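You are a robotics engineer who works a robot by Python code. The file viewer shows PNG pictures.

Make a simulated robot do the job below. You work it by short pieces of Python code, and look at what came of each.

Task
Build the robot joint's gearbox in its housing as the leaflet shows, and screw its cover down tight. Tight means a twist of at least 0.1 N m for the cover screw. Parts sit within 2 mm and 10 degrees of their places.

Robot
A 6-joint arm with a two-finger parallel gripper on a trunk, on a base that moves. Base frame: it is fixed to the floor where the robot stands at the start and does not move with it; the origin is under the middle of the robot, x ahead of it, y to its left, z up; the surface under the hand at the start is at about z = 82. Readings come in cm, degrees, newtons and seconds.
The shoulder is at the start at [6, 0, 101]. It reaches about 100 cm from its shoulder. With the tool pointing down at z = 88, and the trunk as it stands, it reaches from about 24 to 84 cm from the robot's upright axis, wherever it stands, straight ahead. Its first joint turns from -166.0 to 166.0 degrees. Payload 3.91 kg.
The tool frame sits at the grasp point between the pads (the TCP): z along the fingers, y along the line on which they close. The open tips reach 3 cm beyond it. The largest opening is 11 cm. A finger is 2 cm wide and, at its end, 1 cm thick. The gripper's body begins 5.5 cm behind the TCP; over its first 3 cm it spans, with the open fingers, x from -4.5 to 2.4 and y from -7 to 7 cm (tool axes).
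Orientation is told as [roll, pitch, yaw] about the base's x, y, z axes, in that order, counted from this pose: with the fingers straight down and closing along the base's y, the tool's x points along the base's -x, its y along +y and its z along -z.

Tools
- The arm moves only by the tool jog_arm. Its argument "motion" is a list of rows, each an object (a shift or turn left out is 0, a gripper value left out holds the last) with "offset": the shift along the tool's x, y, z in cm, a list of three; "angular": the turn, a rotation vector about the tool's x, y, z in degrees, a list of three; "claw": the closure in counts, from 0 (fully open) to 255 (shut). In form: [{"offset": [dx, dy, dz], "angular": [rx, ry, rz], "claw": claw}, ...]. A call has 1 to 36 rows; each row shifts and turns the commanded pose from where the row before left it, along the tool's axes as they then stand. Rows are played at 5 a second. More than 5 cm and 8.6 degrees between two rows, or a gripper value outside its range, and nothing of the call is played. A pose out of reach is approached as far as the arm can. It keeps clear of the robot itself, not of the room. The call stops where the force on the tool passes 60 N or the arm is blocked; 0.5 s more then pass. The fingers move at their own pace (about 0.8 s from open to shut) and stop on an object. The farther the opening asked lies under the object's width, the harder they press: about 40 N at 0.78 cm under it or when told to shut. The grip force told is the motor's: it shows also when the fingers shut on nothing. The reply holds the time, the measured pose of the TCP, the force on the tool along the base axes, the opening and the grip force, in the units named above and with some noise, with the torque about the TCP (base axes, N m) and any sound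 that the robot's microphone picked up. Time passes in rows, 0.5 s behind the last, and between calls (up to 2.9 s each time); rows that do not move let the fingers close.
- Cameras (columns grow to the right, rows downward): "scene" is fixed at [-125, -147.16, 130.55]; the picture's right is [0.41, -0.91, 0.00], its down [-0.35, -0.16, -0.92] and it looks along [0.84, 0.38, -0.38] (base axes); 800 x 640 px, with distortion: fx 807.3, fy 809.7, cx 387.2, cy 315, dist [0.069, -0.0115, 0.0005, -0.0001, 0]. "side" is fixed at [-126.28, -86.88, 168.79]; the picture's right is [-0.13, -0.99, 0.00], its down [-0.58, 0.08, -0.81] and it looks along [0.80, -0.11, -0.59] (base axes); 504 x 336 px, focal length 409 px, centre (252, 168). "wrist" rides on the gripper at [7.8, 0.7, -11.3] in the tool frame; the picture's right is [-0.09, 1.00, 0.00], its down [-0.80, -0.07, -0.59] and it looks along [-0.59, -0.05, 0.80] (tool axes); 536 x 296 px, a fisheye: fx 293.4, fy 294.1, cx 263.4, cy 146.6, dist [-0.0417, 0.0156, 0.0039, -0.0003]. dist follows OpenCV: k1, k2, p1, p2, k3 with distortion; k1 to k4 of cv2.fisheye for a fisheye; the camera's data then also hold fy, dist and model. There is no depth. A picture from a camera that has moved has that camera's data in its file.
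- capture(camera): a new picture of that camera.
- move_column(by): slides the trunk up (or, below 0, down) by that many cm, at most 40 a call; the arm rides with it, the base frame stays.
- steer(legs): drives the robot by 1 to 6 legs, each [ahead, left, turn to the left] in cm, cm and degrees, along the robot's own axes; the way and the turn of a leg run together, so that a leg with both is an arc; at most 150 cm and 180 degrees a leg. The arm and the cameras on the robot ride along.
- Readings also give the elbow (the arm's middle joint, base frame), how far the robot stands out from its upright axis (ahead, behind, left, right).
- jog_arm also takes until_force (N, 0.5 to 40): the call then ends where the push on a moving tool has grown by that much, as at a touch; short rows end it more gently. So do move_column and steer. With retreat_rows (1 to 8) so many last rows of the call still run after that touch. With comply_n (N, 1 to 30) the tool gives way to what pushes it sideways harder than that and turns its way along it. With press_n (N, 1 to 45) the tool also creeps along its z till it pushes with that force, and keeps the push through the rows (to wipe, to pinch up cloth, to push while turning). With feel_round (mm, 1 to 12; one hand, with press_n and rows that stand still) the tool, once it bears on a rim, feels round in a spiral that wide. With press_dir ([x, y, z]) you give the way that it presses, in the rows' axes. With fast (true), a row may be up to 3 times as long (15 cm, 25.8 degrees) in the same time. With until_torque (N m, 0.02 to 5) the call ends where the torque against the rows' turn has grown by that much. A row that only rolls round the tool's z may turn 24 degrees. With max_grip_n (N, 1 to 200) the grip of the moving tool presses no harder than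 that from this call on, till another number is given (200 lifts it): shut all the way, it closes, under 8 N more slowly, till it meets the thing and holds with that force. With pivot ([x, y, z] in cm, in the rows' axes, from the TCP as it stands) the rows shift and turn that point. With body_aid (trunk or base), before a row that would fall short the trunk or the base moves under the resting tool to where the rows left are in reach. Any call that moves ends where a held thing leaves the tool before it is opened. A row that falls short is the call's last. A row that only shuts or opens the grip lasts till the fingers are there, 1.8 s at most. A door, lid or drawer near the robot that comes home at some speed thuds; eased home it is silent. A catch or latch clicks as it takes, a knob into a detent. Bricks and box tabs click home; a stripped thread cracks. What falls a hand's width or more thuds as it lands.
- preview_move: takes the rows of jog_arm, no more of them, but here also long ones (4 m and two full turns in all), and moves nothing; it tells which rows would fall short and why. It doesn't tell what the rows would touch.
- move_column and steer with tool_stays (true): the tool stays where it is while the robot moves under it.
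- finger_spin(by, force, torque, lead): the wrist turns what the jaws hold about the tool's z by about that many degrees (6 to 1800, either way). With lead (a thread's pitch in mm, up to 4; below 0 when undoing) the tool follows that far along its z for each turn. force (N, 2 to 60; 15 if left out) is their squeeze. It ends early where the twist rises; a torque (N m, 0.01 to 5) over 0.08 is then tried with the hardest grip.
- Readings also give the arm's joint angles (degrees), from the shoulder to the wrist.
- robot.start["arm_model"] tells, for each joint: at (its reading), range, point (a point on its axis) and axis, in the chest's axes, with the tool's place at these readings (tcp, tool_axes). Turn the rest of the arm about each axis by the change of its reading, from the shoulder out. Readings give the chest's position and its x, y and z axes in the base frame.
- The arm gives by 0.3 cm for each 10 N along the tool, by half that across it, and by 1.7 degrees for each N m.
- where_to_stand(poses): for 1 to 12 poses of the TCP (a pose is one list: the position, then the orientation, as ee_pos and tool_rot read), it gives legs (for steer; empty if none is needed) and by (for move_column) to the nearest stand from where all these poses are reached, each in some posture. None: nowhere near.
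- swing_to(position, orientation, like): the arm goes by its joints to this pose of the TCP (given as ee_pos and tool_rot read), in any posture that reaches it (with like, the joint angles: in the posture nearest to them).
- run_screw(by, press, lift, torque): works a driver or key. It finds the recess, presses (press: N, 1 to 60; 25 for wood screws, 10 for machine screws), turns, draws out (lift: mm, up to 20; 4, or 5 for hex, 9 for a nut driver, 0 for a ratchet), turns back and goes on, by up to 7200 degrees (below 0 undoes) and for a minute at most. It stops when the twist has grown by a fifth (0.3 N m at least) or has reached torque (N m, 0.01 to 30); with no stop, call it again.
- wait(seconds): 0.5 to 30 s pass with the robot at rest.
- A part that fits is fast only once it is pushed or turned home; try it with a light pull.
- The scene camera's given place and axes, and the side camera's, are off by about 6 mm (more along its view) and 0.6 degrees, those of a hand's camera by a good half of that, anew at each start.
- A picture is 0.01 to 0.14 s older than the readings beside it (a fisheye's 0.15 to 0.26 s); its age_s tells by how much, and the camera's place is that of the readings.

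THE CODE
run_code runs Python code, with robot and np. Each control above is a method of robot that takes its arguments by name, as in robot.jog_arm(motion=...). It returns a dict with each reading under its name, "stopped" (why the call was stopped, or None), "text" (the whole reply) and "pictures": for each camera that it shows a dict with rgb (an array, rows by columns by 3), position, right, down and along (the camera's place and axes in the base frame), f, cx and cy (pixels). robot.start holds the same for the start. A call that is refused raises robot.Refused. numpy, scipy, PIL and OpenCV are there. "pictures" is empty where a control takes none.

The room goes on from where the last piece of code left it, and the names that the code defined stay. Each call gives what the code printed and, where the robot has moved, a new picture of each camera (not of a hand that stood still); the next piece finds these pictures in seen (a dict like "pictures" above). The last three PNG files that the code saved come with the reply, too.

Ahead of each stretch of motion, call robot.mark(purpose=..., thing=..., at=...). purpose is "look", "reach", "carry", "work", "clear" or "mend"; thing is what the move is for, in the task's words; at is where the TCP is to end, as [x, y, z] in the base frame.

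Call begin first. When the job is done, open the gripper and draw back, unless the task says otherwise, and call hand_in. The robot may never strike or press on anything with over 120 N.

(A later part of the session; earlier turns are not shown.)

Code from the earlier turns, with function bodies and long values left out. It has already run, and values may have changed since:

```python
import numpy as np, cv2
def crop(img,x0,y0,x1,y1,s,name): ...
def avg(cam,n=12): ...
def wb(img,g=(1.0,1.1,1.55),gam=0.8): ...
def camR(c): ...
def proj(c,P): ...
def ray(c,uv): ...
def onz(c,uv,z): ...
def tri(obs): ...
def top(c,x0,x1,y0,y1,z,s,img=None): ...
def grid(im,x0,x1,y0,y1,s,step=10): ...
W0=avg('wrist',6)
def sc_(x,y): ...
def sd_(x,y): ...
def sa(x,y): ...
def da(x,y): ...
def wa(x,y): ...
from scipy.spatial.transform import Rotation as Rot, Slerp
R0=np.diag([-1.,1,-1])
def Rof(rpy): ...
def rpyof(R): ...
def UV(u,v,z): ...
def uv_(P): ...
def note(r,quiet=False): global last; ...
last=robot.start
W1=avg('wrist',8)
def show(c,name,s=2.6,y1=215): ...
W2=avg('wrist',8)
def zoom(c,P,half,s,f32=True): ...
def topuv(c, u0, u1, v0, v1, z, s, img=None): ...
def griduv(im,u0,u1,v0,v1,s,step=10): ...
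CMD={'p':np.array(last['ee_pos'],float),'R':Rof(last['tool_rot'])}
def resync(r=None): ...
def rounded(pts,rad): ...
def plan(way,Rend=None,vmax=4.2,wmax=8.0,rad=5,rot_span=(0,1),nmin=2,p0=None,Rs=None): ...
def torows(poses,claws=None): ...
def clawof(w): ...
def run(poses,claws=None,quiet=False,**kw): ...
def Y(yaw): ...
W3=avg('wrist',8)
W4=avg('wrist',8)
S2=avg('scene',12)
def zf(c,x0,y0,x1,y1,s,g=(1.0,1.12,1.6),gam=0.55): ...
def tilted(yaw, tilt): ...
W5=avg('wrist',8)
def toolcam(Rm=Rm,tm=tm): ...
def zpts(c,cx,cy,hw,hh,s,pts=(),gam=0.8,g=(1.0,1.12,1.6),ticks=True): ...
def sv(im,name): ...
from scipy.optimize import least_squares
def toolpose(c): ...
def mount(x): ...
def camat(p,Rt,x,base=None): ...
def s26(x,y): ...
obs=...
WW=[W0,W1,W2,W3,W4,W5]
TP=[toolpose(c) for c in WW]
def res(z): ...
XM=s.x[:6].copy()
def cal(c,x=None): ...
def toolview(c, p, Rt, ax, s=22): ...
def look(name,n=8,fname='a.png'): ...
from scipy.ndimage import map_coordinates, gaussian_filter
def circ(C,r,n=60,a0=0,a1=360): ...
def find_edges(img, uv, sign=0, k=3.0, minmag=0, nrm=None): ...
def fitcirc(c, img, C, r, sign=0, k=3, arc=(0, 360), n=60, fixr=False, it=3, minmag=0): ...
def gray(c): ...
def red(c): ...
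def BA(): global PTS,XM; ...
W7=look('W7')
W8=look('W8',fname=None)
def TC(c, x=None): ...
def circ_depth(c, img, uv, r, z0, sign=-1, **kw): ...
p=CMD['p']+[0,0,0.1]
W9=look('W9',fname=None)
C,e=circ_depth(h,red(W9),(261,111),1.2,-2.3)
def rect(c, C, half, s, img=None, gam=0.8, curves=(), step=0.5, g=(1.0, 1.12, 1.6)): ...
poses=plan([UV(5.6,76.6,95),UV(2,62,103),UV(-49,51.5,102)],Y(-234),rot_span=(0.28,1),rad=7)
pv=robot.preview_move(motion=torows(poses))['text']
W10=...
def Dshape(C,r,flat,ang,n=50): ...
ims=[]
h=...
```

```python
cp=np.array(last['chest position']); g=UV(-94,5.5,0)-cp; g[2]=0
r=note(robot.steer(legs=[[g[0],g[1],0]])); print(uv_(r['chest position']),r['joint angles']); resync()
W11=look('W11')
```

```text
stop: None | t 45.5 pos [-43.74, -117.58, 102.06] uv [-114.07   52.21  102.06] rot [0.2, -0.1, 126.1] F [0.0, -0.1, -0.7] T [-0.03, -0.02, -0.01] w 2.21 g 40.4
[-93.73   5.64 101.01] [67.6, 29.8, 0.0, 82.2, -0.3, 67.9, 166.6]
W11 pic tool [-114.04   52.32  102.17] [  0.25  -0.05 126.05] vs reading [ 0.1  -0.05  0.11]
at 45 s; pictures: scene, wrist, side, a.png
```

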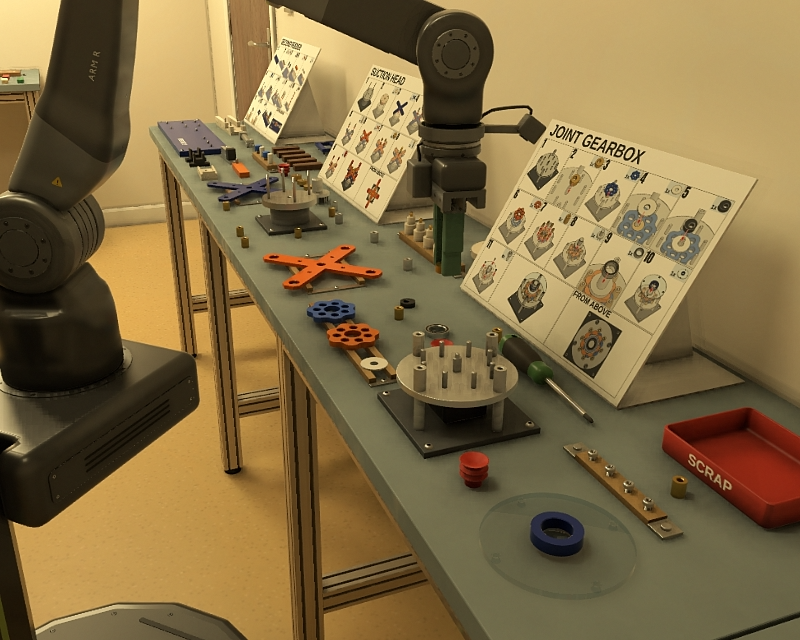

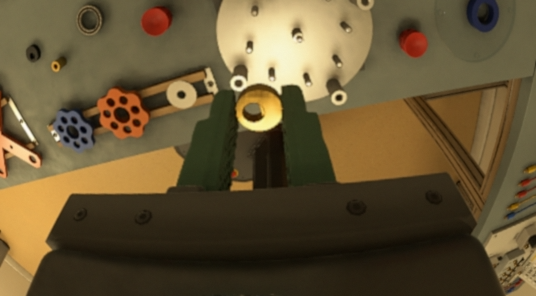

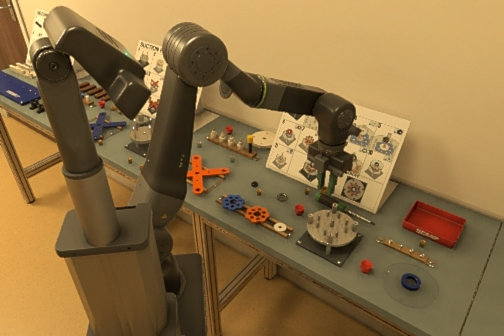

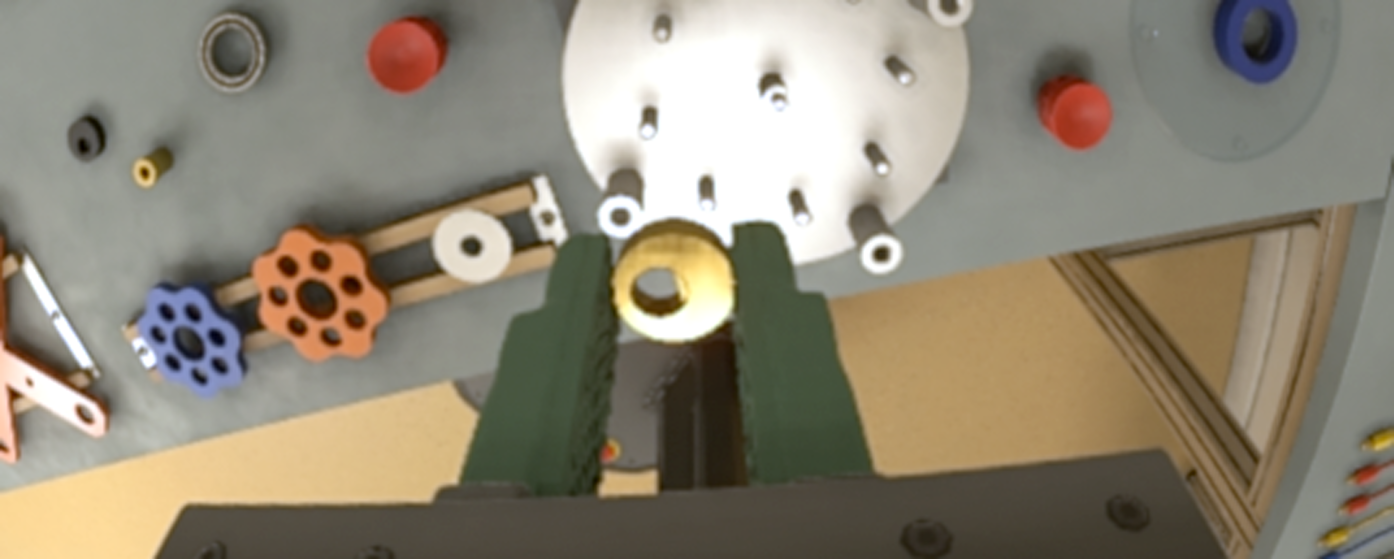

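```python
sv(zpts(W11,295,52,85,56,8,gam=1.0,g=(0.95,1.03,1.35)),'a.png')
sv(zpts(W2,212,52,70,56,9,gam=1.0,g=(1.1,1.2,1.7)),'b.png')
sv(zpts(S2,457,367,66,44,10.5,gam=1.0,g=(1.1,1.2,1.7)),'c.png')
```

```text
at 45 s; pictures: a.png, b.png, c.png
```

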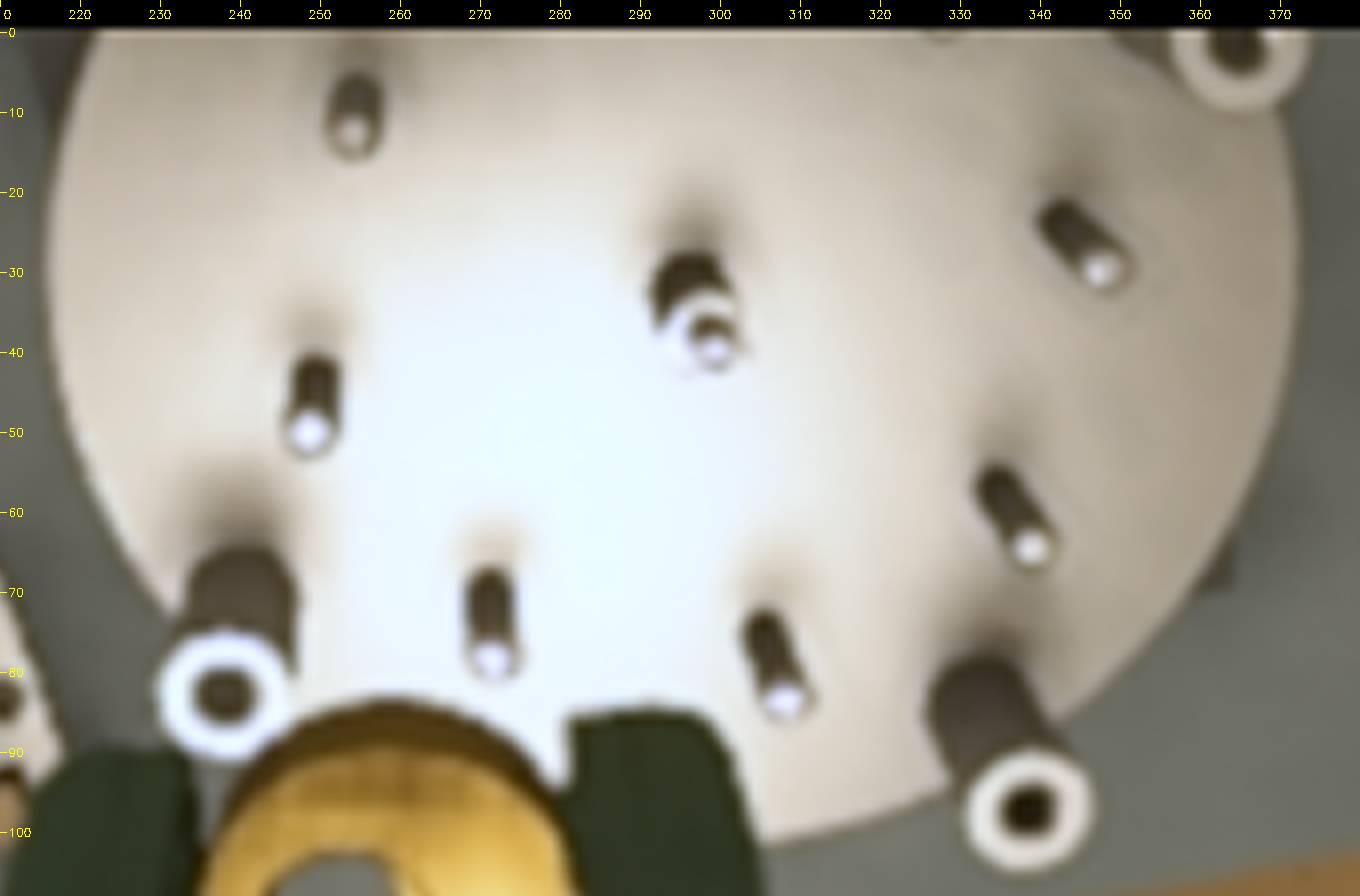

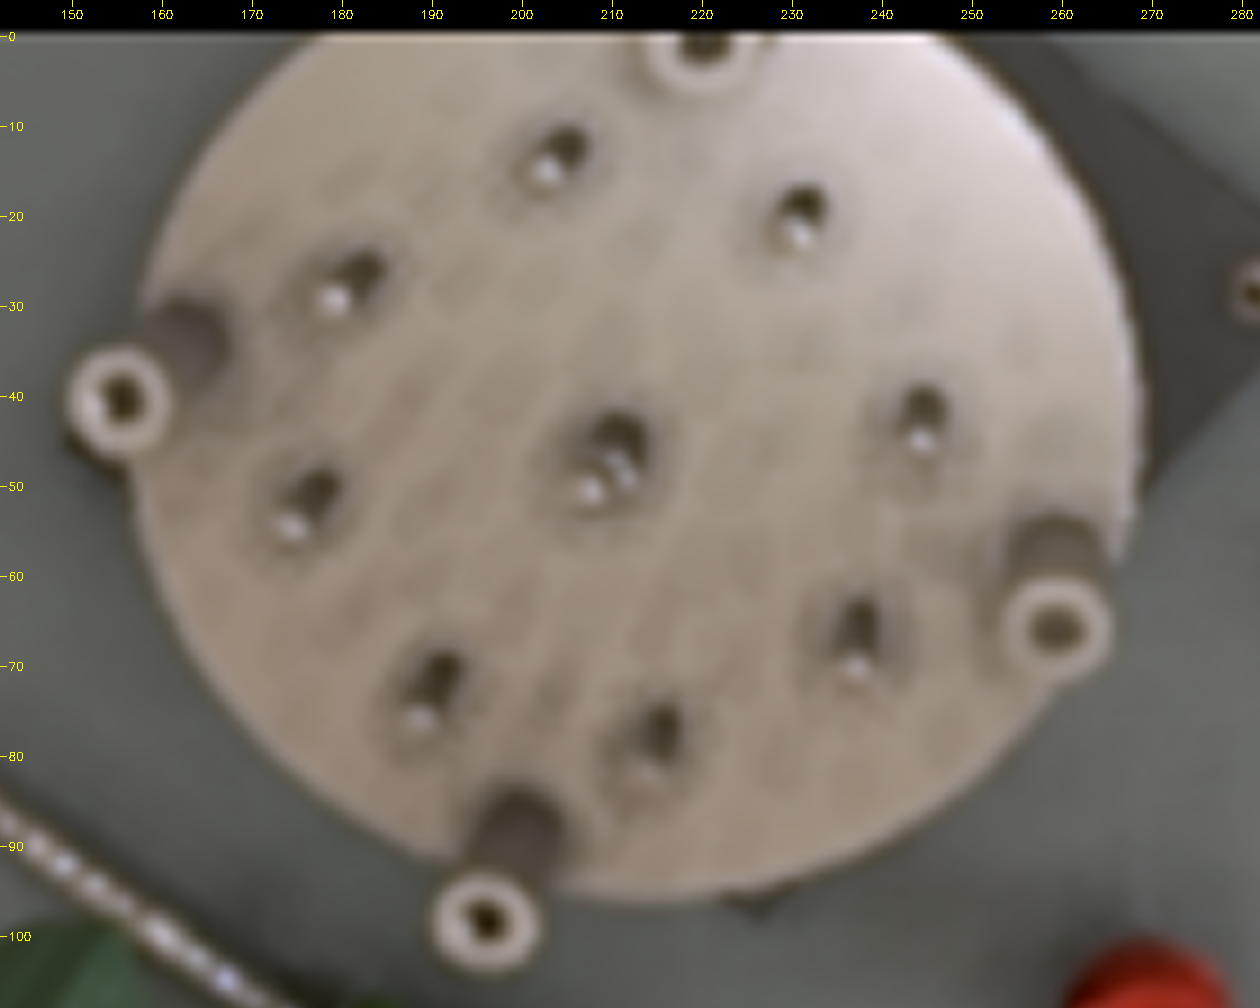

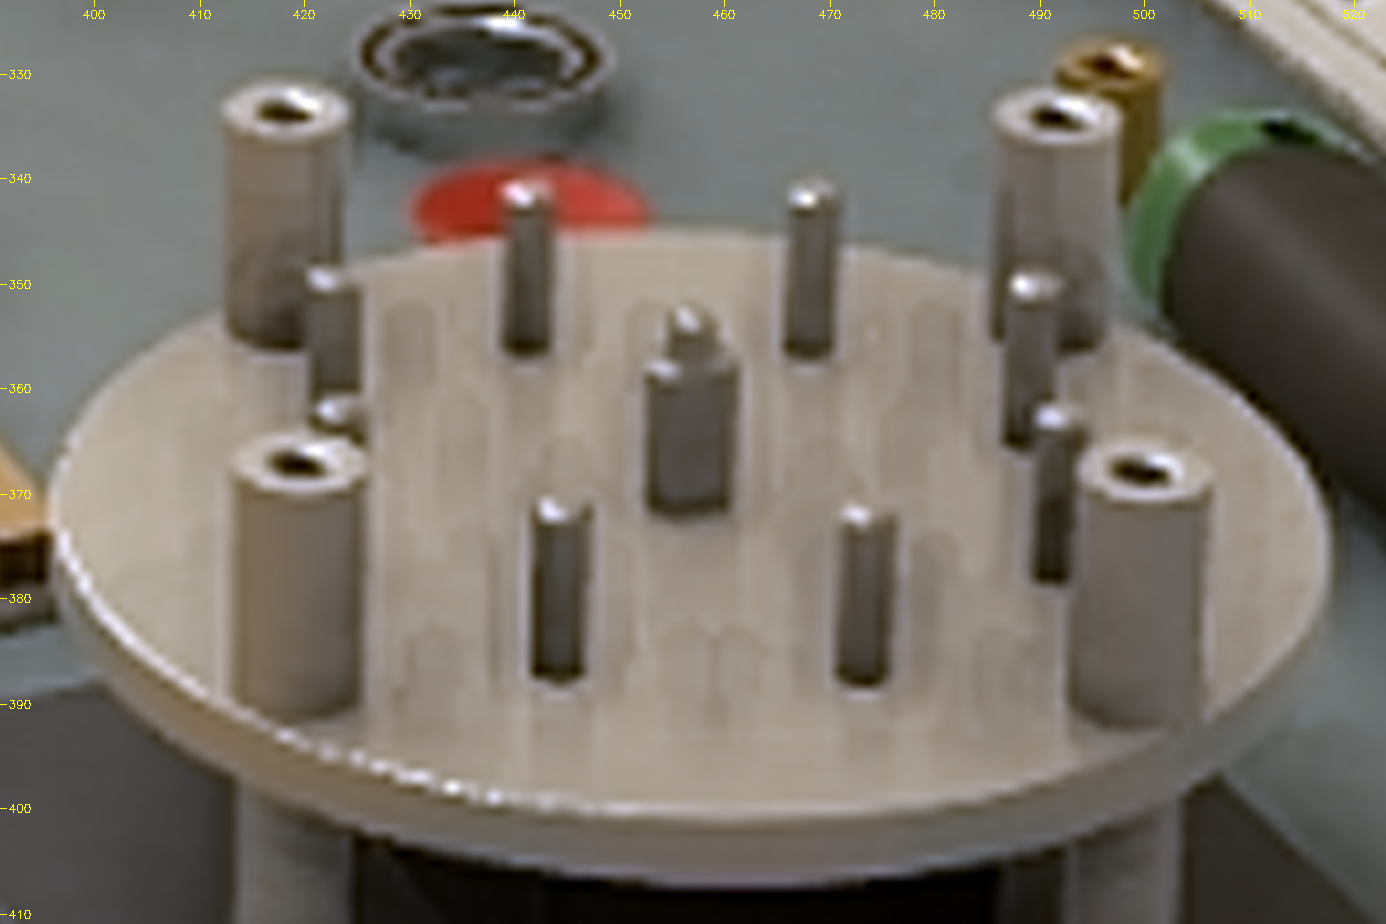

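```python
WW+= [W10,W11]; TP+=[toolpose(W10),toolpose(W11)]   # views 7, 8
obs['shc'].append((7,s26(318,156))); obs['ox4']=[(3,s26(825,128)),(7,s26(1187,146))]; obs['ox5']=[(7,s26(935,185))]; obs.pop('ox5')
obs['oxc']=[(3,s26(826,282)),(7,s26(1062,18))]; obs['r4']=[(1,s26(665,226)),(7,s26(560,75))]; obs['r1']=[(7,s26(219,383))]; obs.pop('r1')
obs['bolt2']=[(1,s26(767,207)),(7,s26(507,186))]
obs['brg'].append((8,s26(232,54))); obs['r6'].append((8,s26(145,173))); obs['wash']=[(2,s26(823,182)),(8,s26(471,246))]
obs['p202']=[(2,(259.5,66)),(8,(238,82.8))]; obs['p22']=[(2,(155.2,40.5)),(8,(365,1.3))]; obs['p292']=[(2,(220,0.5)),(8,(338.7,97.2))]
obs['cup2']=[(2,s26(701,296)),(8,s26(404,58))]
s=BA(); print({k:tuple(uv_(PTS[k])) for k in ('p202','p22','p292','wash','brg','r6','r4','cam','bolt','bolt2')})
```

```text
mount [-0.51  0.14  0.71  0.08  0.45  0.22] +- [0.06 0.03 0.11 0.08 0.12 0.06] fing [0.08 2.96 0.95] [0.02 0.11 0.01] cost 28.3 max 3.3
[[-0.03  0.    0.02 -0.02  0.03 -0.01]
 [ 0.04 -0.01  0.02 -0.01 -0.02  0.  ]
 [ 0.01 -0.02  0.01 -0.01 -0.01 -0.01]
 [-0.01  0.02 -0.01  0.01  0.01  0.01]
 [ 0.16  0.02 -0.17  0.01 -0.02  0.01]
 [-0.02  0.    0.03 -0.   -0.   -0.02]
 [-0.01 -0.02  0.   -0.    0.    0.01]
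 [-0.02 -0.01 -0.   -0.    0.01  0.  ]
 [-0.01  0.01 -0.01  0.    0.01  0.  ]]
{'p202': (-111.62, 50.0, 90.43), 'p22': (-123.05, 54.8, 90.51), 'p292': (-119.75, 46.74, 90.52), 'wash': (-103.39, 47.32, 83.12), 'brg': (-95.64, 59.73, 82.64), 'r6': (-88.7, 56.62, 83.74), 'r4': (-44.7, 52.92, 83.59), 'cam': (4.79, 76.92, 82.53), 'bolt': (-30.75, 58.88, 82.63), 'bolt2': (-40.83, 48.68, 82.66)}
at 45 s; pictures: none, as the robot has not moved
```

```python
def pol(r,a,z=0): return np.array([r*np.cos(np.radians(a)),r*np.sin(np.radians(a)),z])
def Rz(a): return Rot.from_euler('z',a,degrees=True).as_matrix()
def adj(c,d):
    c=dict(c); Q=Rot.from_rotvec(d[3:6],degrees=True).as_matrix()
    c['position']=np.array(c['position'])+d[:3]
    for k in ('right','down','along'): c[k]=Q@np.array(c[k])
    return c
fe={'S':{'post':{22.5:(500,367.7),112.5:(491.7,334),202.5:(418.2,333.3),292.5:(419.6,367)},
         'ptop':{0:(473.4,372),45:(492,362.6),90:(489.5,350.2),135:(468.6,341.6),180:(441.5,341.3),225:(422.7,349.6),270:(423.5,362.3),315:(444.4,371.5)},
         'pbase':{0:(473.2,387.4),45:(491.6,377.7),135:(468,356),180:(441.1,355.8),315:(444.2,386.9)}},
    8:{'post':{202.5:(238,82.8),292.5:(338.7,97.2),22.5:(365,1.3)},
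       'ptop':{135:(254.2,12.5),180:(248.8,49.7),225:(271.8,78),270:(308.2,82.7),315:(338.8,64),0:(348,29.2)},
       'pbase':{135:(254.5,8),180:(249.4,43.2),225:(271.3,70),270:(305.5,75),315:(334.8,57),0:(342.6,23.8)}},
    2:{'post':{22.5:(155.2,40.5),112.5:(196,98.3),202.5:(259.5,66),292.5:(220,0.5)},'ptop':{},
       'pbase':{0:(183,26),45:(177.7,50.3),90:(191.6,70.5),135:(215.8,76.5),180:(237.8,64.3),225:(244.8,41),270:(231.2,18.7),315:(205.2,12.2)}}}
sfe={'r6':sc_(133,124),'r7':sc_(820,275),'brg':sc_(402,270),'wash':(295+790.5/10-.5,285+783.5/10-.5),'ox1':sa(720,568),'ox2':sa(620,471),'oxc':sa(524,537),'ox4':sa(415,609),'r4':sa(432,395),'bolt2':sa(319,400),'shc':(140+899/6-.5,90+641/6-.5)}
def hres(z):
    cx,cy,cz,th,Rpo,Hpo,Rpi,Hpi=z[:8]; C=np.array([cx,cy,cz]); o=[]
    cams={'S':adj(S2,z[8:14]),8:adj(cal(W11),z[14:20]),2:adj(cal(W2),z[20:26])}
    for v,f in fe.items():
        for a,uv in f['post'].items(): o.append((proj(cams[v],C+pol(Rpo,a+th,Hpo))-uv)/0.25)
        for a,uv in f['ptop'].items(): o.append((proj(cams[v],C+pol(Rpi,a+th,Hpi))-uv)/0.4)
        for a,uv in f['pbase'].items(): o.append((proj(cams[v],C+pol(Rpi,a+th,0))-uv)/0.4)
    for k,uv in sfe.items(): o.append((proj(cams['S'],PTS[k])-uv)/1.0)
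    return np.r_[np.ravel(o),z[8:11]/0.7,z[11:14]/0.6,z[14:17]/0.08,z[17:20]/0.08,z[20:23]/0.08,z[23:26]/0.08]
C=UV(-117.3,52.4,87.7)
s=least_squares(hres,np.r_[C,225,6.2,2.75,4,1.9,np.zeros(18)],loss='soft_l1'); sd=np.sqrt(np.diag(np.linalg.inv(s.jac.T@s.jac)))
print(uv_(s.x[:3]),s.x[3:8],sd[:8],'\n',s.x[8:],s.cost); print(s.fun.round(1))
HC=s.x[:3].copy(); HTH,RPO,HPO,RPI,HPI=s.x[3:8]; DS=s.x[8:14].copy()
SC=adj(S2,DS)
def HP(r,a,z=0): return HC+pol(r,a+HTH,z)
def height_at(c,P,uv):
    zs=np.linspace(-3,6,1801); Q=np.array(P)+zs[:,None]*[0,0,1]; d=np.linalg.norm(proj(c,Q)-uv,axis=1); return round(zs[d.argmin()],2),round(d.min(),1)
print('shaft shoulder',height_at(SC,HC,(457,357.7)),'tip',height_at(SC,HC,(457,353.2)),'base',height_at(SC,HC,(456.7,370.6)))
print('px per cm',807/np.linalg.norm(HC-SC['position']))
sv(rect(cal(W11),HC+[0,0,1.55],1.3,250,gam=1.6,g=(0.95,1.03,1.35),curves=[Dshape(HC,0.5,0.35,HTH)]),'a.png')
```

```text
[-117.34   52.41   87.69] [225.446   6.194   2.696   4.197   1.891] [0.065 0.056 0.099 0.096 0.024 0.028 0.017 0.029] 
 [-0.014  0.632  0.255 -0.419  1.003 -0.252  0.008  0.007 -0.057  0.008 -0.014  0.032 -0.017 -0.014  0.007 -0.016  0.002 -0.032] 17.465648565249584
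[-0.2  0.1  0.5 -0.5 -0.1  0.1 -0.3  0.1  0.9 -0.1  0.9  0.4  0.1  0.  -0.2  0.1 -0.1  0.3  0.2  0.1 -0.2 -0.4  0.3  0.4 -0.4 -0.6 -0.2 -0.  -0.3 -0.1 -0.1
 -0.2 -0.4 -0.1  1.2  0.6 -0.4  0.3 -0.7 -0.8 -0.4 -0.4 -0.1 -0.2  0.1 -0.3  0.2  1.3  1.   0.2  0.7  0.1  0.2  1.   0.5 -0.2 -0.3 -0.7 -0.3 -0.5 -1.2 -0.7
 -0.2  0.5  1.   0.5 -0.2  1.1 -0.7 -0.2  0.9 -0.8 -0.8 -0.2 -0.1 -0.7 -0.4 -0.6 -0.2 -0.7 -0.3  1.1  0.   0.2  0.7  0.  -0.4  0.2 -0.3 -0.4 -0.3  0.  -0.9
  0.3  0.2 -0.5  1.1  1.4  0.5  1.2  0.   0.5 -0.   0.8 -0.6 -0.5  1.8 -0.5 -0.8 -0.5 -0.   0.9  0.4 -0.7  1.7 -0.4  0.1  0.1 -0.7  0.1 -0.2  0.4 -0.2 -0.2
  0.1 -0.2  0.  -0.4]
shaft shoulder (1.69, 0.1) tip (2.26, 0.1) base (0.03, 0.3)
px per cm 8.594278656612543
at 45 s; pictures: a.png
```

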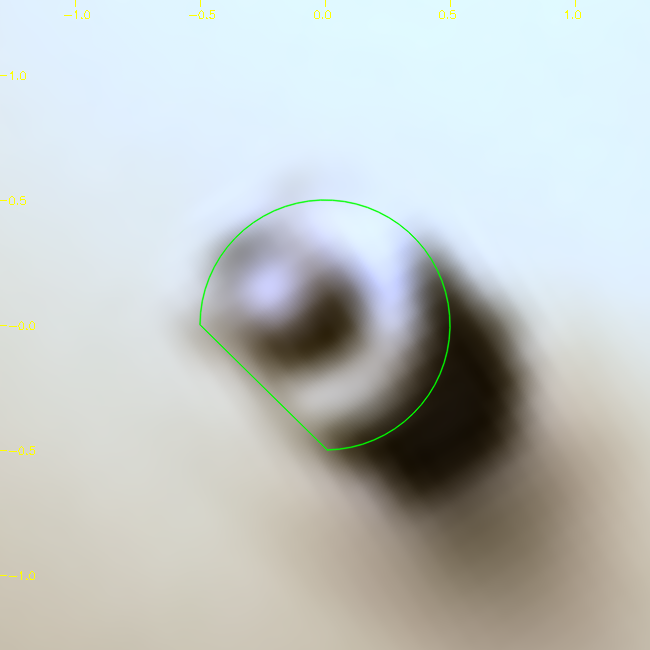

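```python
def hull_mask(shape,pts_list,grow=3):
    m=np.zeros(shape[:2],np.uint8)
    for p in pts_list: cv2.fillConvexPoly(m,cv2.convexHull(np.round(p).astype(np.int32)),1)
    return cv2.dilate(m,np.ones((2*grow+1,2*grow+1),np.uint8))>0
def box(x,y,z): return np.array([[a,b,c] for a in x for b in y for c in z],float)
def grip_mask(w,held=(),grow=3):
    h=TC(w); hw=w['width']/2+0.08; L=[]
    for sg in (1,-1):
        L.append(proj(h,box((-1,1),(sg*hw,sg*(hw+1.05)),(-3,0)))); L.append(proj(h,box((-1,1),(sg*hw,sg*(hw+1.55)),(-0.2,5.5))))
    L.append(np.array([[62,190],[460,168],[535,295],[0,295]]))
    for P in held: L.append(proj(h,P))
    m=hull_mask(w['rgb'].shape,L,grow); m[:2]=True; m[:,:2]=True; m[:,-2:]=True; return m
def cyl(C,r,h): return np.vstack([circ(C,r,24),circ(np.array(C)+[0,0,h],r,24)])
def s_circle(C,r,a0=0,a1=360,n=24,tag=''):
    a=np.radians(np.linspace(a0,a1,n,endpoint=(a1-a0)<360)); N=np.stack([np.cos(a),np.sin(a),0*a],1)
    return [(np.array(C)+r*N[i],N[i],np.array([-N[i,1],N[i,0],0]),tag) for i in range(n)]
def s_sil(C,r,z0,z1,eye,n=6,tag=''):
    d=np.array(eye)[:2]-np.array(C)[:2]; D=np.linalg.norm(d); out=[]
    if D<r*2: return out
    a=np.arctan2(d[1],d[0]); b=np.arccos(r/D)
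    for sg in (1,-1):
        N=np.array([np.cos(a+sg*b),np.sin(a+sg*b),0])
        out+=[(np.array(C)+r*N+[0,0,z],N,np.array([0,0,1.]),tag) for z in np.linspace(z0,z1,n)]
    return out
def az(eye,C): return np.degrees(np.arctan2(eye[1]-C[1],eye[0]-C[0]))
RPL=7.1
def housing_samples(eye,pins=range(8),rim=True,zpin=0.1):
    S=[]
    for k in pins:
        C=pol(4.2,45*k); S+=s_sil(C,0.3,zpin,1.7,eye,6,'pin'); a=az(eye,C)
        if zpin<0.2: S+=s_circle(C,0.3,a-60,a+60,4,'pin')
    for k in range(4):
        C=pol(6.2,22.5+90*k); S+=s_circle(C+[0,0,2.7],0.7,n=20,tag='post')+s_sil(C,0.7,0.2,2.3,eye,5,'post'); a=az(eye,C); S+=s_circle(C,0.7,a-70,a+70,6,'post')
    if rim: S+=[s for s in s_circle(np.zeros(3),RPL,n=120,tag='rim') if abs((np.degrees(np.arctan2(s[0][1],s[0][0]))-22.5+45)%90-45)>11]
    return S
def pose_pts(x,P):
    Q=Rz(x[3])
    if len(x)>4: Q=Rot.from_rotvec([x[4],x[5],0],degrees=True).as_matrix()@Q
    return P@Q.T+x[:3]
def fit_model(c,sampler,x0,mask=None,img=None,search=0.3,sig=(1,1,0.3,3,0.15,0.15),ks=(2.5,1.8,1.3),bias_sig=0.05,verbose=True,sign=0,minmag=4):
    img=c['f32'] if img is None else img; x=np.r_[np.array(x0,float),0,0][:6]; xp=x.copy(); sig=np.array(sig,float)
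    eye=(np.array(c['position'])-x[:3])@Rz(x[3]); S=sampler(eye)
    P=np.array([s[0] for s in S]); N=np.array([s[1] for s in S]); T=np.array([s[2] for s in S]); tags=sorted({s[3] for s in S}); ti=np.array([tags.index(s[3]) for s in S])
    H_,W_=img.shape[:2]
    def vis(uv):
        ok=(uv[:,0]>2)&(uv[:,0]<W_-3)&(uv[:,1]>2)&(uv[:,1]<H_-3)
        if mask is not None: ok[ok]&=~mask[np.round(uv[ok,1]).astype(int),np.round(uv[ok,0]).astype(int)]
        return ok
    def normals(x):
        uv=proj(c,pose_pts(x,P)); t=proj(c,pose_pts(x,P+0.01*T))-uv; t/=np.linalg.norm(t,axis=1,keepdims=True); n=np.stack([t[:,1],-t[:,0]],1)
        n*=np.sign(((proj(c,pose_pts(x,P+0.01*N))-uv)*n).sum(1))[:,None]; return uv,n,t
    im3=img if img.ndim==3 else img[...,None]
    if search:
        g=[gaussian_filter(im3.mean(2),0.9,order=o) for o in ((0,1),(1,0))]; uv,n,t=normals(x); ok=vis(uv); best=(-1,None)
        for dx in np.arange(-search,search+1e-6,0.04):
            for dy in np.arange(-search,search+1e-6,0.04):
                y=x+[dx,dy,0,0,0,0]; u=proj(c,pose_pts(y,P[ok]))
                sc_=np.sqrt(np.abs(map_coordinates(g[0],[u[:,1],u[:,0]],order=1)*n[ok,0]+map_coordinates(g[1],[u[:,1],u[:,0]],order=1)*n[ok,1])).sum()
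                if sc_>best[0]: best=(sc_,y)
        x=best[1]
    b=np.zeros(len(tags))
    for k in ks:
        uv,n,t=normals(x); uv=proj(c,pose_pts(x,P+b[ti,None]*N)); ok=vis(uv); idx=np.where(ok)[0]
        s=np.arange(-k-0.5,k+0.51,0.125); Q=uv[idx,None]+s[None,:,None]*n[idx,None]
        prof=np.stack([np.mean([map_coordinates(im3[...,ch],[Q[...,1]+d*t[idx,None,1],Q[...,0]+d*t[idx,None,0]],order=3,mode='nearest') for d in (-0.6,0.6)],0) for ch in range(im3.shape[2])],-1)
        g=prof[:,8:]-prof[:,:-8]; g=np.linalg.norm(g,axis=2)/np.sqrt(im3.shape[2]) if sign==0 else sign*g.mean(2); ss=s[4:-4]; i=g.argmax(1); mag=g.max(1)
        good=(i>0)&(i<len(ss)-1)&(mag>minmag); E=(uv[idx]+ss[i][:,None]*n[idx])[good]; idx=idx[good]; w=np.minimum(mag[good]/15,1)
        f=lambda z:np.r_[w*((proj(c,pose_pts(z[:6],P[idx]+z[6:][ti[idx],None]*N[idx]))-E)*n[idx]).sum(1)/0.35,(z[:6]-xp)/sig,z[6:]/bias_sig]
        r_=least_squares(f,np.r_[x,b],loss='cauchy'); x=r_.x[:6]; b=r_.x[6:]
    sd=np.sqrt(np.diag(np.linalg.inv(r_.jac.T@r_.jac)))
    if verbose: print('fit',x.round(3),'sd',sd[:4].round(3),dict(zip(tags,b.round(3))),'n',len(idx),'/',ok.sum(),'med',np.median(np.abs(r_.fun[:len(idx)])*0.35).round(2))
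    return x,proj(c,pose_pts(x,P+b[ti,None]*N))[ok],E
def dots(c,uv,cx,cy,hw,hh,s,gam=0.9,g=(1.0,1.12,1.6),E=None):
    im=zpts(c,cx,cy,hw,hh,s,gam=gam,g=g)
    for pts,col in ((uv,(0,255,0)),(E,(255,0,0))):
        if pts is not None:
            for p in pts: cv2.circle(im,(int(round((p[0]-cx+hw)*s)),int(round((p[1]-cy+hh)*s))),1,col,-1)
    return im
def to_hand(w,Pw,yaw=None):
    tp,tR=toolpose(w); Q=R0@tR.T; return Q@(np.array(Pw)-tp), (None if yaw is None else yaw-rpyof(tR)[2])
def housing_in_hand(w,held=(),sampler=housing_samples,**kw):
    c0,y0=to_hand(w,HC,HTH); tp,tR=toolpose(w); up=R0@tR.T@[0,0,1]
    x0=np.r_[c0,y0,-np.degrees(up[1]),np.degrees(up[0])]
    x,uv,E=fit_model(TC(w),sampler,x0,grip_mask(w,held),**kw)
    print('   predicted',x0.round(2),'-> world',uv_(tp+tR@R0@x[:3]),round((x[3]+rpyof(tR)[2])%360,2)); return x,uv,E
CAMH,e=circ_depth(TC(W11),red(W11)-W11['f32'][...,2],(259,110),1.2,-2.3); print('cam',CAMH,e)
print([circ_depth(TC(w),red(w),(259,110),1.2,-2.3) for w in (W8,W9)])
held=[cyl(CAMH-[0,0,0.85],1.2,0.85)]
x,uv,E=housing_in_hand(W11,held); sv(dots(W11,uv,295,52,85,56,8,1.0,(0.95,1.03,1.35)),'a.png')
x,uv,E=housing_in_hand(W2)
```

```text
cam [ 0.024  0.025 -2.124] 0.023186906168807742
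[(array([ 0.147,  0.112, -2.186]), 0.006671504931763202), (array([ 0.13 ,  0.005, -2.363]), 0.02423486987721908)]
fit [ -0.626   3.201 -14.395  99.31   -0.305   0.041] sd [0.009 0.005 0.025 0.079] {'pin': -0.025, 'post': -0.006, 'rim': -0.138} n 209 / 212 med 0.17
   predicted [ -0.62   3.19 -14.5   99.4   -0.25   0.05] -> world [-117.36   52.42   87.79] 225.36
Traceback (most recent call last):
  File "code35", line 91, in <module>
    x,uv,E=housing_in_hand(W2)
           ~~~~~~~~~~~~~~~^^^^
  File "code35", line 85, in housing_in_hand
    x,uv,E=fit_model(TC(w),sampler,x0,grip_mask(w,held),**kw)
                                      ~~~~~~~~~^^^^^^^^
  File "code35", line 8, in grip_mask
    h=TC(w); hw=w['width']/2+0.08; L=[]
                ~^^^^^^^^^
KeyError: 'width'
at 45 s; pictures: a.png
```

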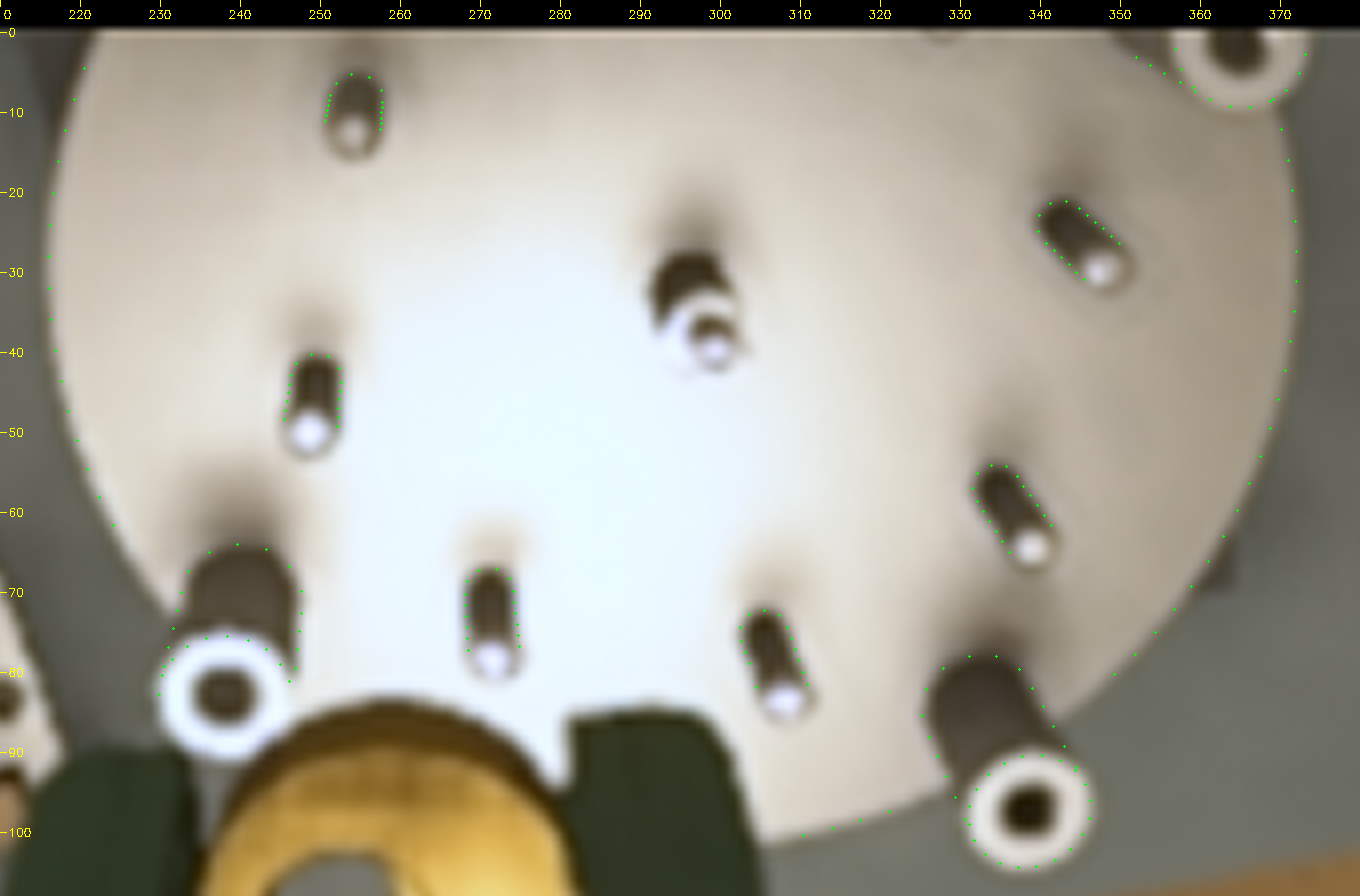

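```python
RPL=7.0
for w in (W0,W1,W2,W3,W4,W5): w['width']=11.0
def yaw_of(R): return rpyof(R)[2]
def goal(x,xd):
    # commanded pose at which a thing now seen at x (hand frame: x,y,z,yaw) will stand at xd
    Hc=CMD['R']@R0; Pw=CMD['p']+Hc@np.array(x[:3]); yaw=yaw_of(CMD['R'])+x[3]-xd[3]
    return Pw-Rz(yaw)@np.array(xd[:3]),Y(yaw)
def cyl_sampler(r,h,top=True,bottom=True):
    def f(eye):
        a=az(eye,(0,0)); S=s_circle([0,0,0],r,n=60,tag='c') if top else []
        if bottom: S+=s_circle([0,0,-h],r,a-65,a+65,16,'c')
        return S
    return f
for w in (W8,W9,W10,W11):
    xc,uv,E=fit_model(TC(w),cyl_sampler(1.2,0.8),[0.12,0,-2.35 if w is not W8 else -2.2,0],search=0.15,sig=(1,1,0.05,1e-3,0.01,0.01),bias_sig=0.02)
CAMH=np.array([0.125,0.005,-2.35]); CANG=102.5
HOLE=CAMH-pol(0.25,CANG)
x,uv,E=housing_in_hand(W11,held)
p,R=goal(x,[HOLE[0],HOLE[1],-3.15-2.3-0.45,CANG]); print(uv_(p),rpyof(R))
poses=plan([p+[0,0,3],p],R,vmax=3,rad=3); print(robot.preview_move(motion=torows(poses))['text'])
robot.mark(purpose='carry',thing='brass cam',at=list(p-[0,0,2.7]))
r=run(poses); print(r['joint angles'])
W12=look('W12',fname=None); x,uv,E=housing_in_hand(W12,held); sv(dots(W12,uv,262,95,140,95,5,1.0,(0.95,1.03,1.35)),'a.png')
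S4=avg('scene',4); sv(zpts(S4,457,345,40,35,12,gam=0.8),'b.png')
```

```text
fit [ 0.165  0.111 -2.213 -0.    -0.    -0.   ] sd [0.031 0.005 0.053 0.001] {'c': 0.001} n 75 / 76 med 0.08
fit [ 0.13   0.007 -2.358 -0.    -0.    -0.   ] sd [0.029 0.006 0.05  0.001] {'c': -0.001} n 72 / 76 med 0.16
fit [ 0.141  0.017 -2.355  0.     0.    -0.   ] sd [0.028 0.006 0.05  0.001] {'c': -0.01} n 56 / 76 med 0.15
fit [ 0.148  0.008 -2.364  0.    -0.    -0.   ] sd [0.031 0.007 0.054 0.001] {'c': 0.005} n 76 / 76 med 0.2
fit [ -0.626   3.201 -14.397  99.305  -0.316   0.043] sd [0.009 0.005 0.026 0.08 ] {'pin': -0.025, 'post': -0.005, 'rim': -0.036} n 209 / 212 med 0.18
   predicted [ -0.62   3.19 -14.5   99.4   -0.25   0.05] -> world [-117.36   52.42   87.79] 225.35
[-117.65   52.43   93.57] [  0.      0.    122.905]
every row is in reach
stop: None | t 46.9 pos [-45.93, -120.29, 93.56] uv [-117.54   52.58   93.56] rot [-0.1, -0.1, 122.9] F [-0.1, 0.0, -0.2] T [0.0, -0.01, -0.03] w 2.21 g 39.7
   err vs cmd [ 0.19 -0.03 -0.01] rot [-0.1 -0.1 -0. ]
[71.4, 38.6, 0.0, 83.8, 0.0, 57.7, 165.9]
W12 pic tool [-117.5    52.59   93.53] [ -0.04  -0.07 122.83] vs reading [ 0.03  0.02 -0.03]
fit [  0.198  -0.292  -6.262 102.138  -0.041   0.209] sd [0.005 0.003 0.013 0.043] {'pin': -0.018, 'post': -0.001, 'rim': -0.034} n 210 / 229 med 0.1
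   predicted [  0.2   -0.11  -5.84 102.62   0.04   0.07] -> world [-117.17   52.45   87.27] 224.97
scene noise 0.6083819
at 47 s; pictures: scene, wrist, side, a.png, b.png
```

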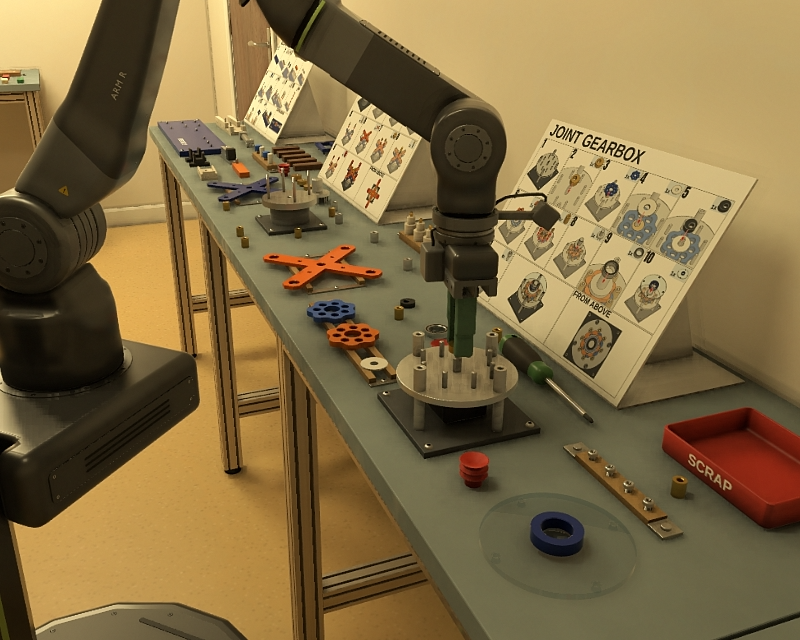

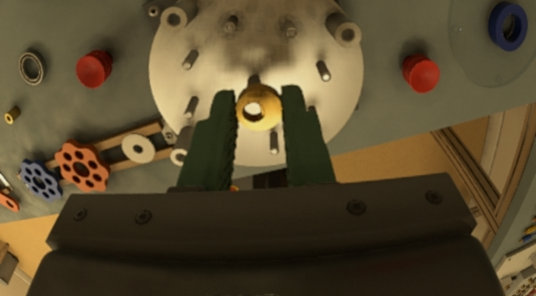

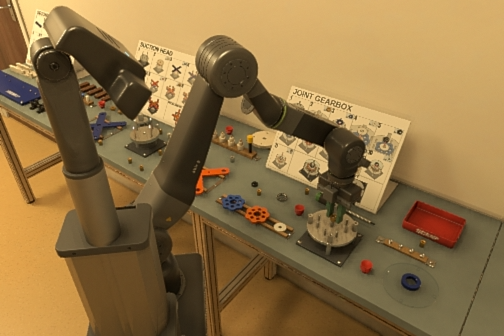

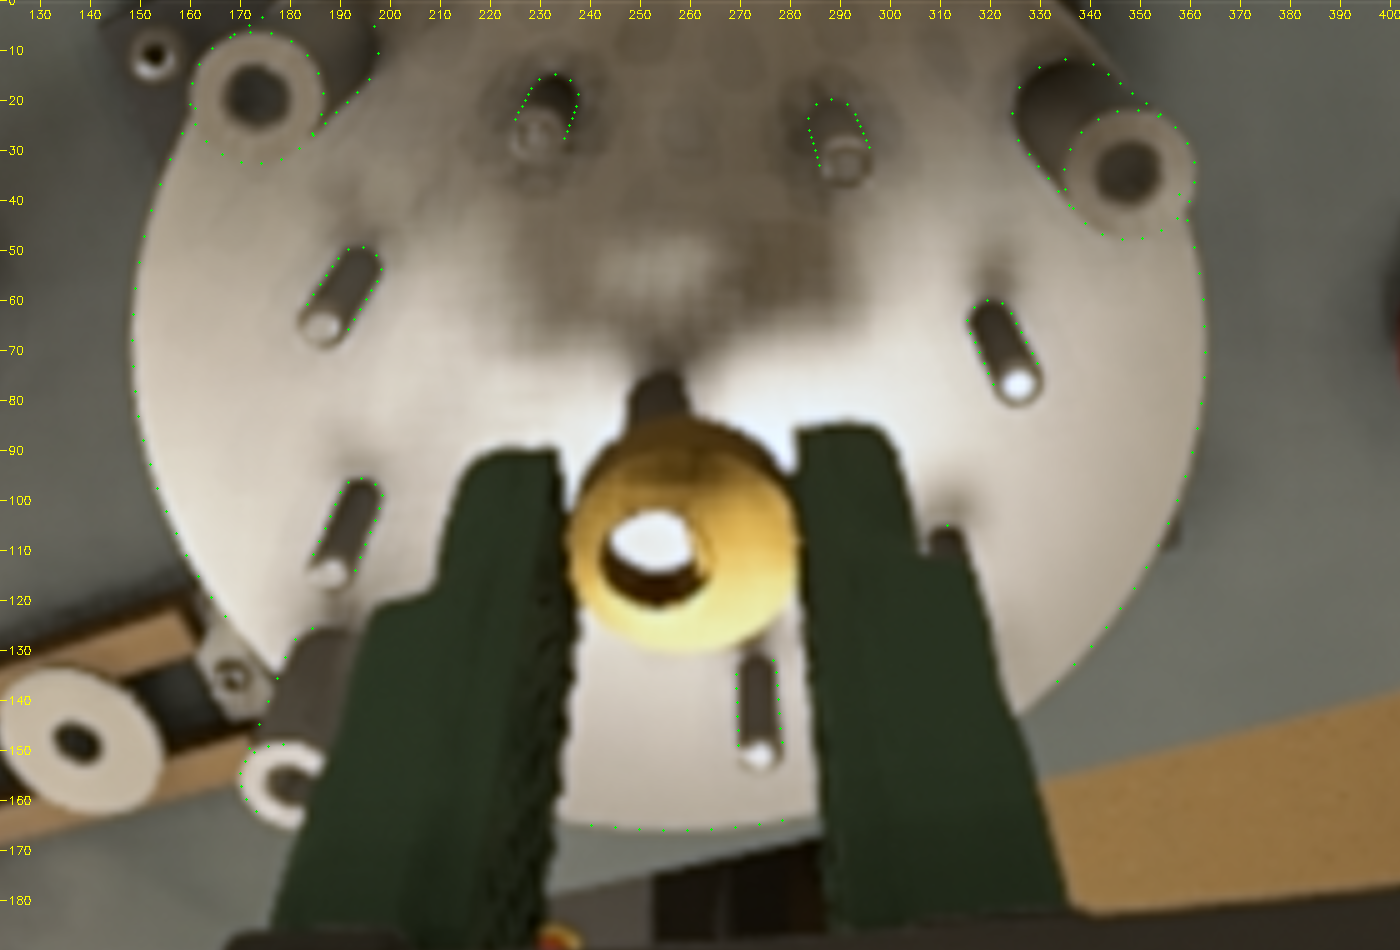

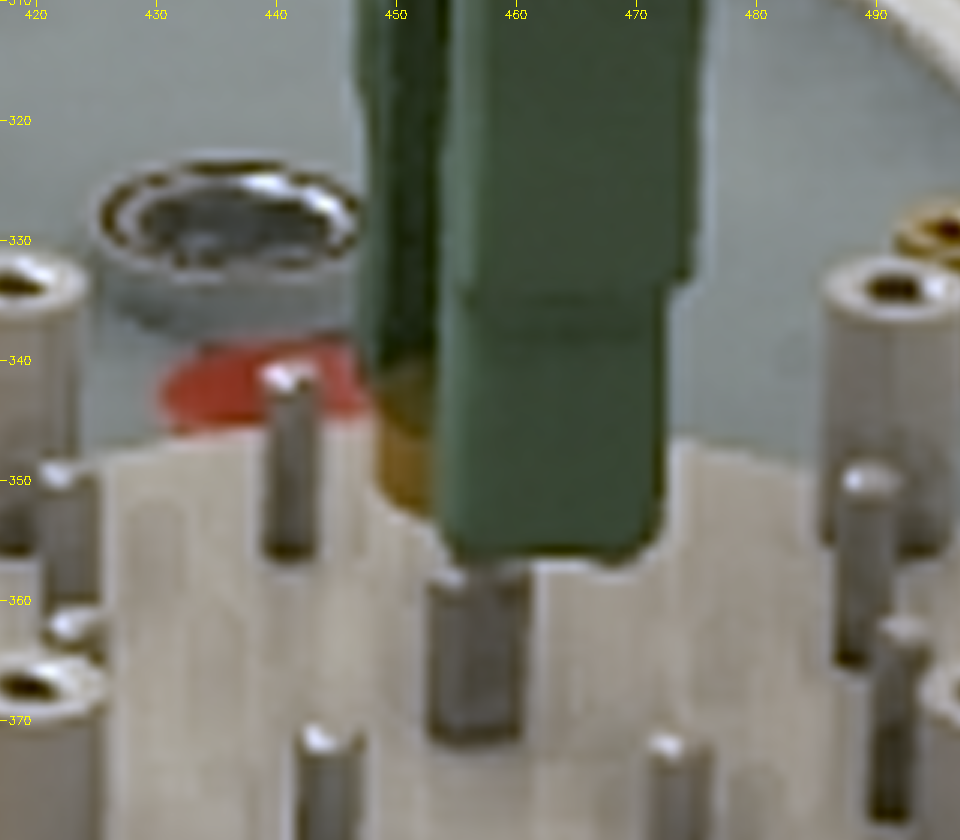

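```python
def hand_from_fit(x):
    # hand frame in the world, given the housing's pose x in the hand frame
    Q=Rot.from_rotvec([x[4],x[5],0],degrees=True).as_matrix()@Rz(x[3]); Hw=Rz(HTH)@Q.T
    return HC-Hw@x[:3],Hw
def hand_curves(w,extra=()):
    hw=w['width']/2+0.08; L=[]
    for sg in (1,-1):
        for yy in (hw,hw+1.0): L.append(np.array([[-.95,sg*yy,0],[-.95,sg*yy,-3],[.95,sg*yy,-3],[.95,sg*yy,0]]))
    return L+list(extra)
cur=hand_curves(W12,[circ(CAMH,1.2),circ(CAMH-[0,0,0.8],1.2)])
S4c=adj(S4,DS); ims=[]
tp,tR=toolpose(W12)
for p,Hw in (hand_from_fit(x),(tp,tR@R0)):
    print(uv_(p)); ims.append(zpts(S4,459,348,17,25,20,[proj(S4c,c_@Hw.T+p) for c_ in cur],gam=0.7))
sv(np.hstack(ims),'a.png')
for w in (W2,): housing_in_hand(w)
for w in (W11,W12): housing_in_hand(w,held,sig=(1,1,1,3,2,2))
```

```text
[-117.67   52.57   93.95]
[-117.5    52.59   93.53]
fit [  2.402  -6.315 -23.364 225.357  -0.156   0.023] sd [0.012 0.009 0.035 0.072] {'pin': -0.035, 'post': -0.0, 'rim': 0.004} n 294 / 318 med 0.16
   predicted [  2.39  -6.34 -23.37 225.33  -0.19   0.  ] -> world [-117.32   52.4    87.69] 225.47
fit [ -0.626   3.202 -14.398  99.274  -0.388  -0.004] sd [0.009 0.005 0.026 0.089] {'pin': -0.025, 'post': -0.005, 'rim': -0.035} n 209 / 212 med 0.18
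   predicted [ -0.62   3.19 -14.5   99.4   -0.25   0.05] -> world [-117.36   52.42   87.79] 225.32
fit [  0.198  -0.292  -6.263 102.137  -0.052   0.242] sd [0.005 0.003 0.013 0.044] {'pin': -0.019, 'post': -0.001, 'rim': -0.034} n 210 / 229 med 0.08
   predicted [  0.2   -0.11  -5.84 102.62   0.04   0.07] -> world [-117.17   52.45   87.27] 224.97
at 47 s; pictures: a.png
```

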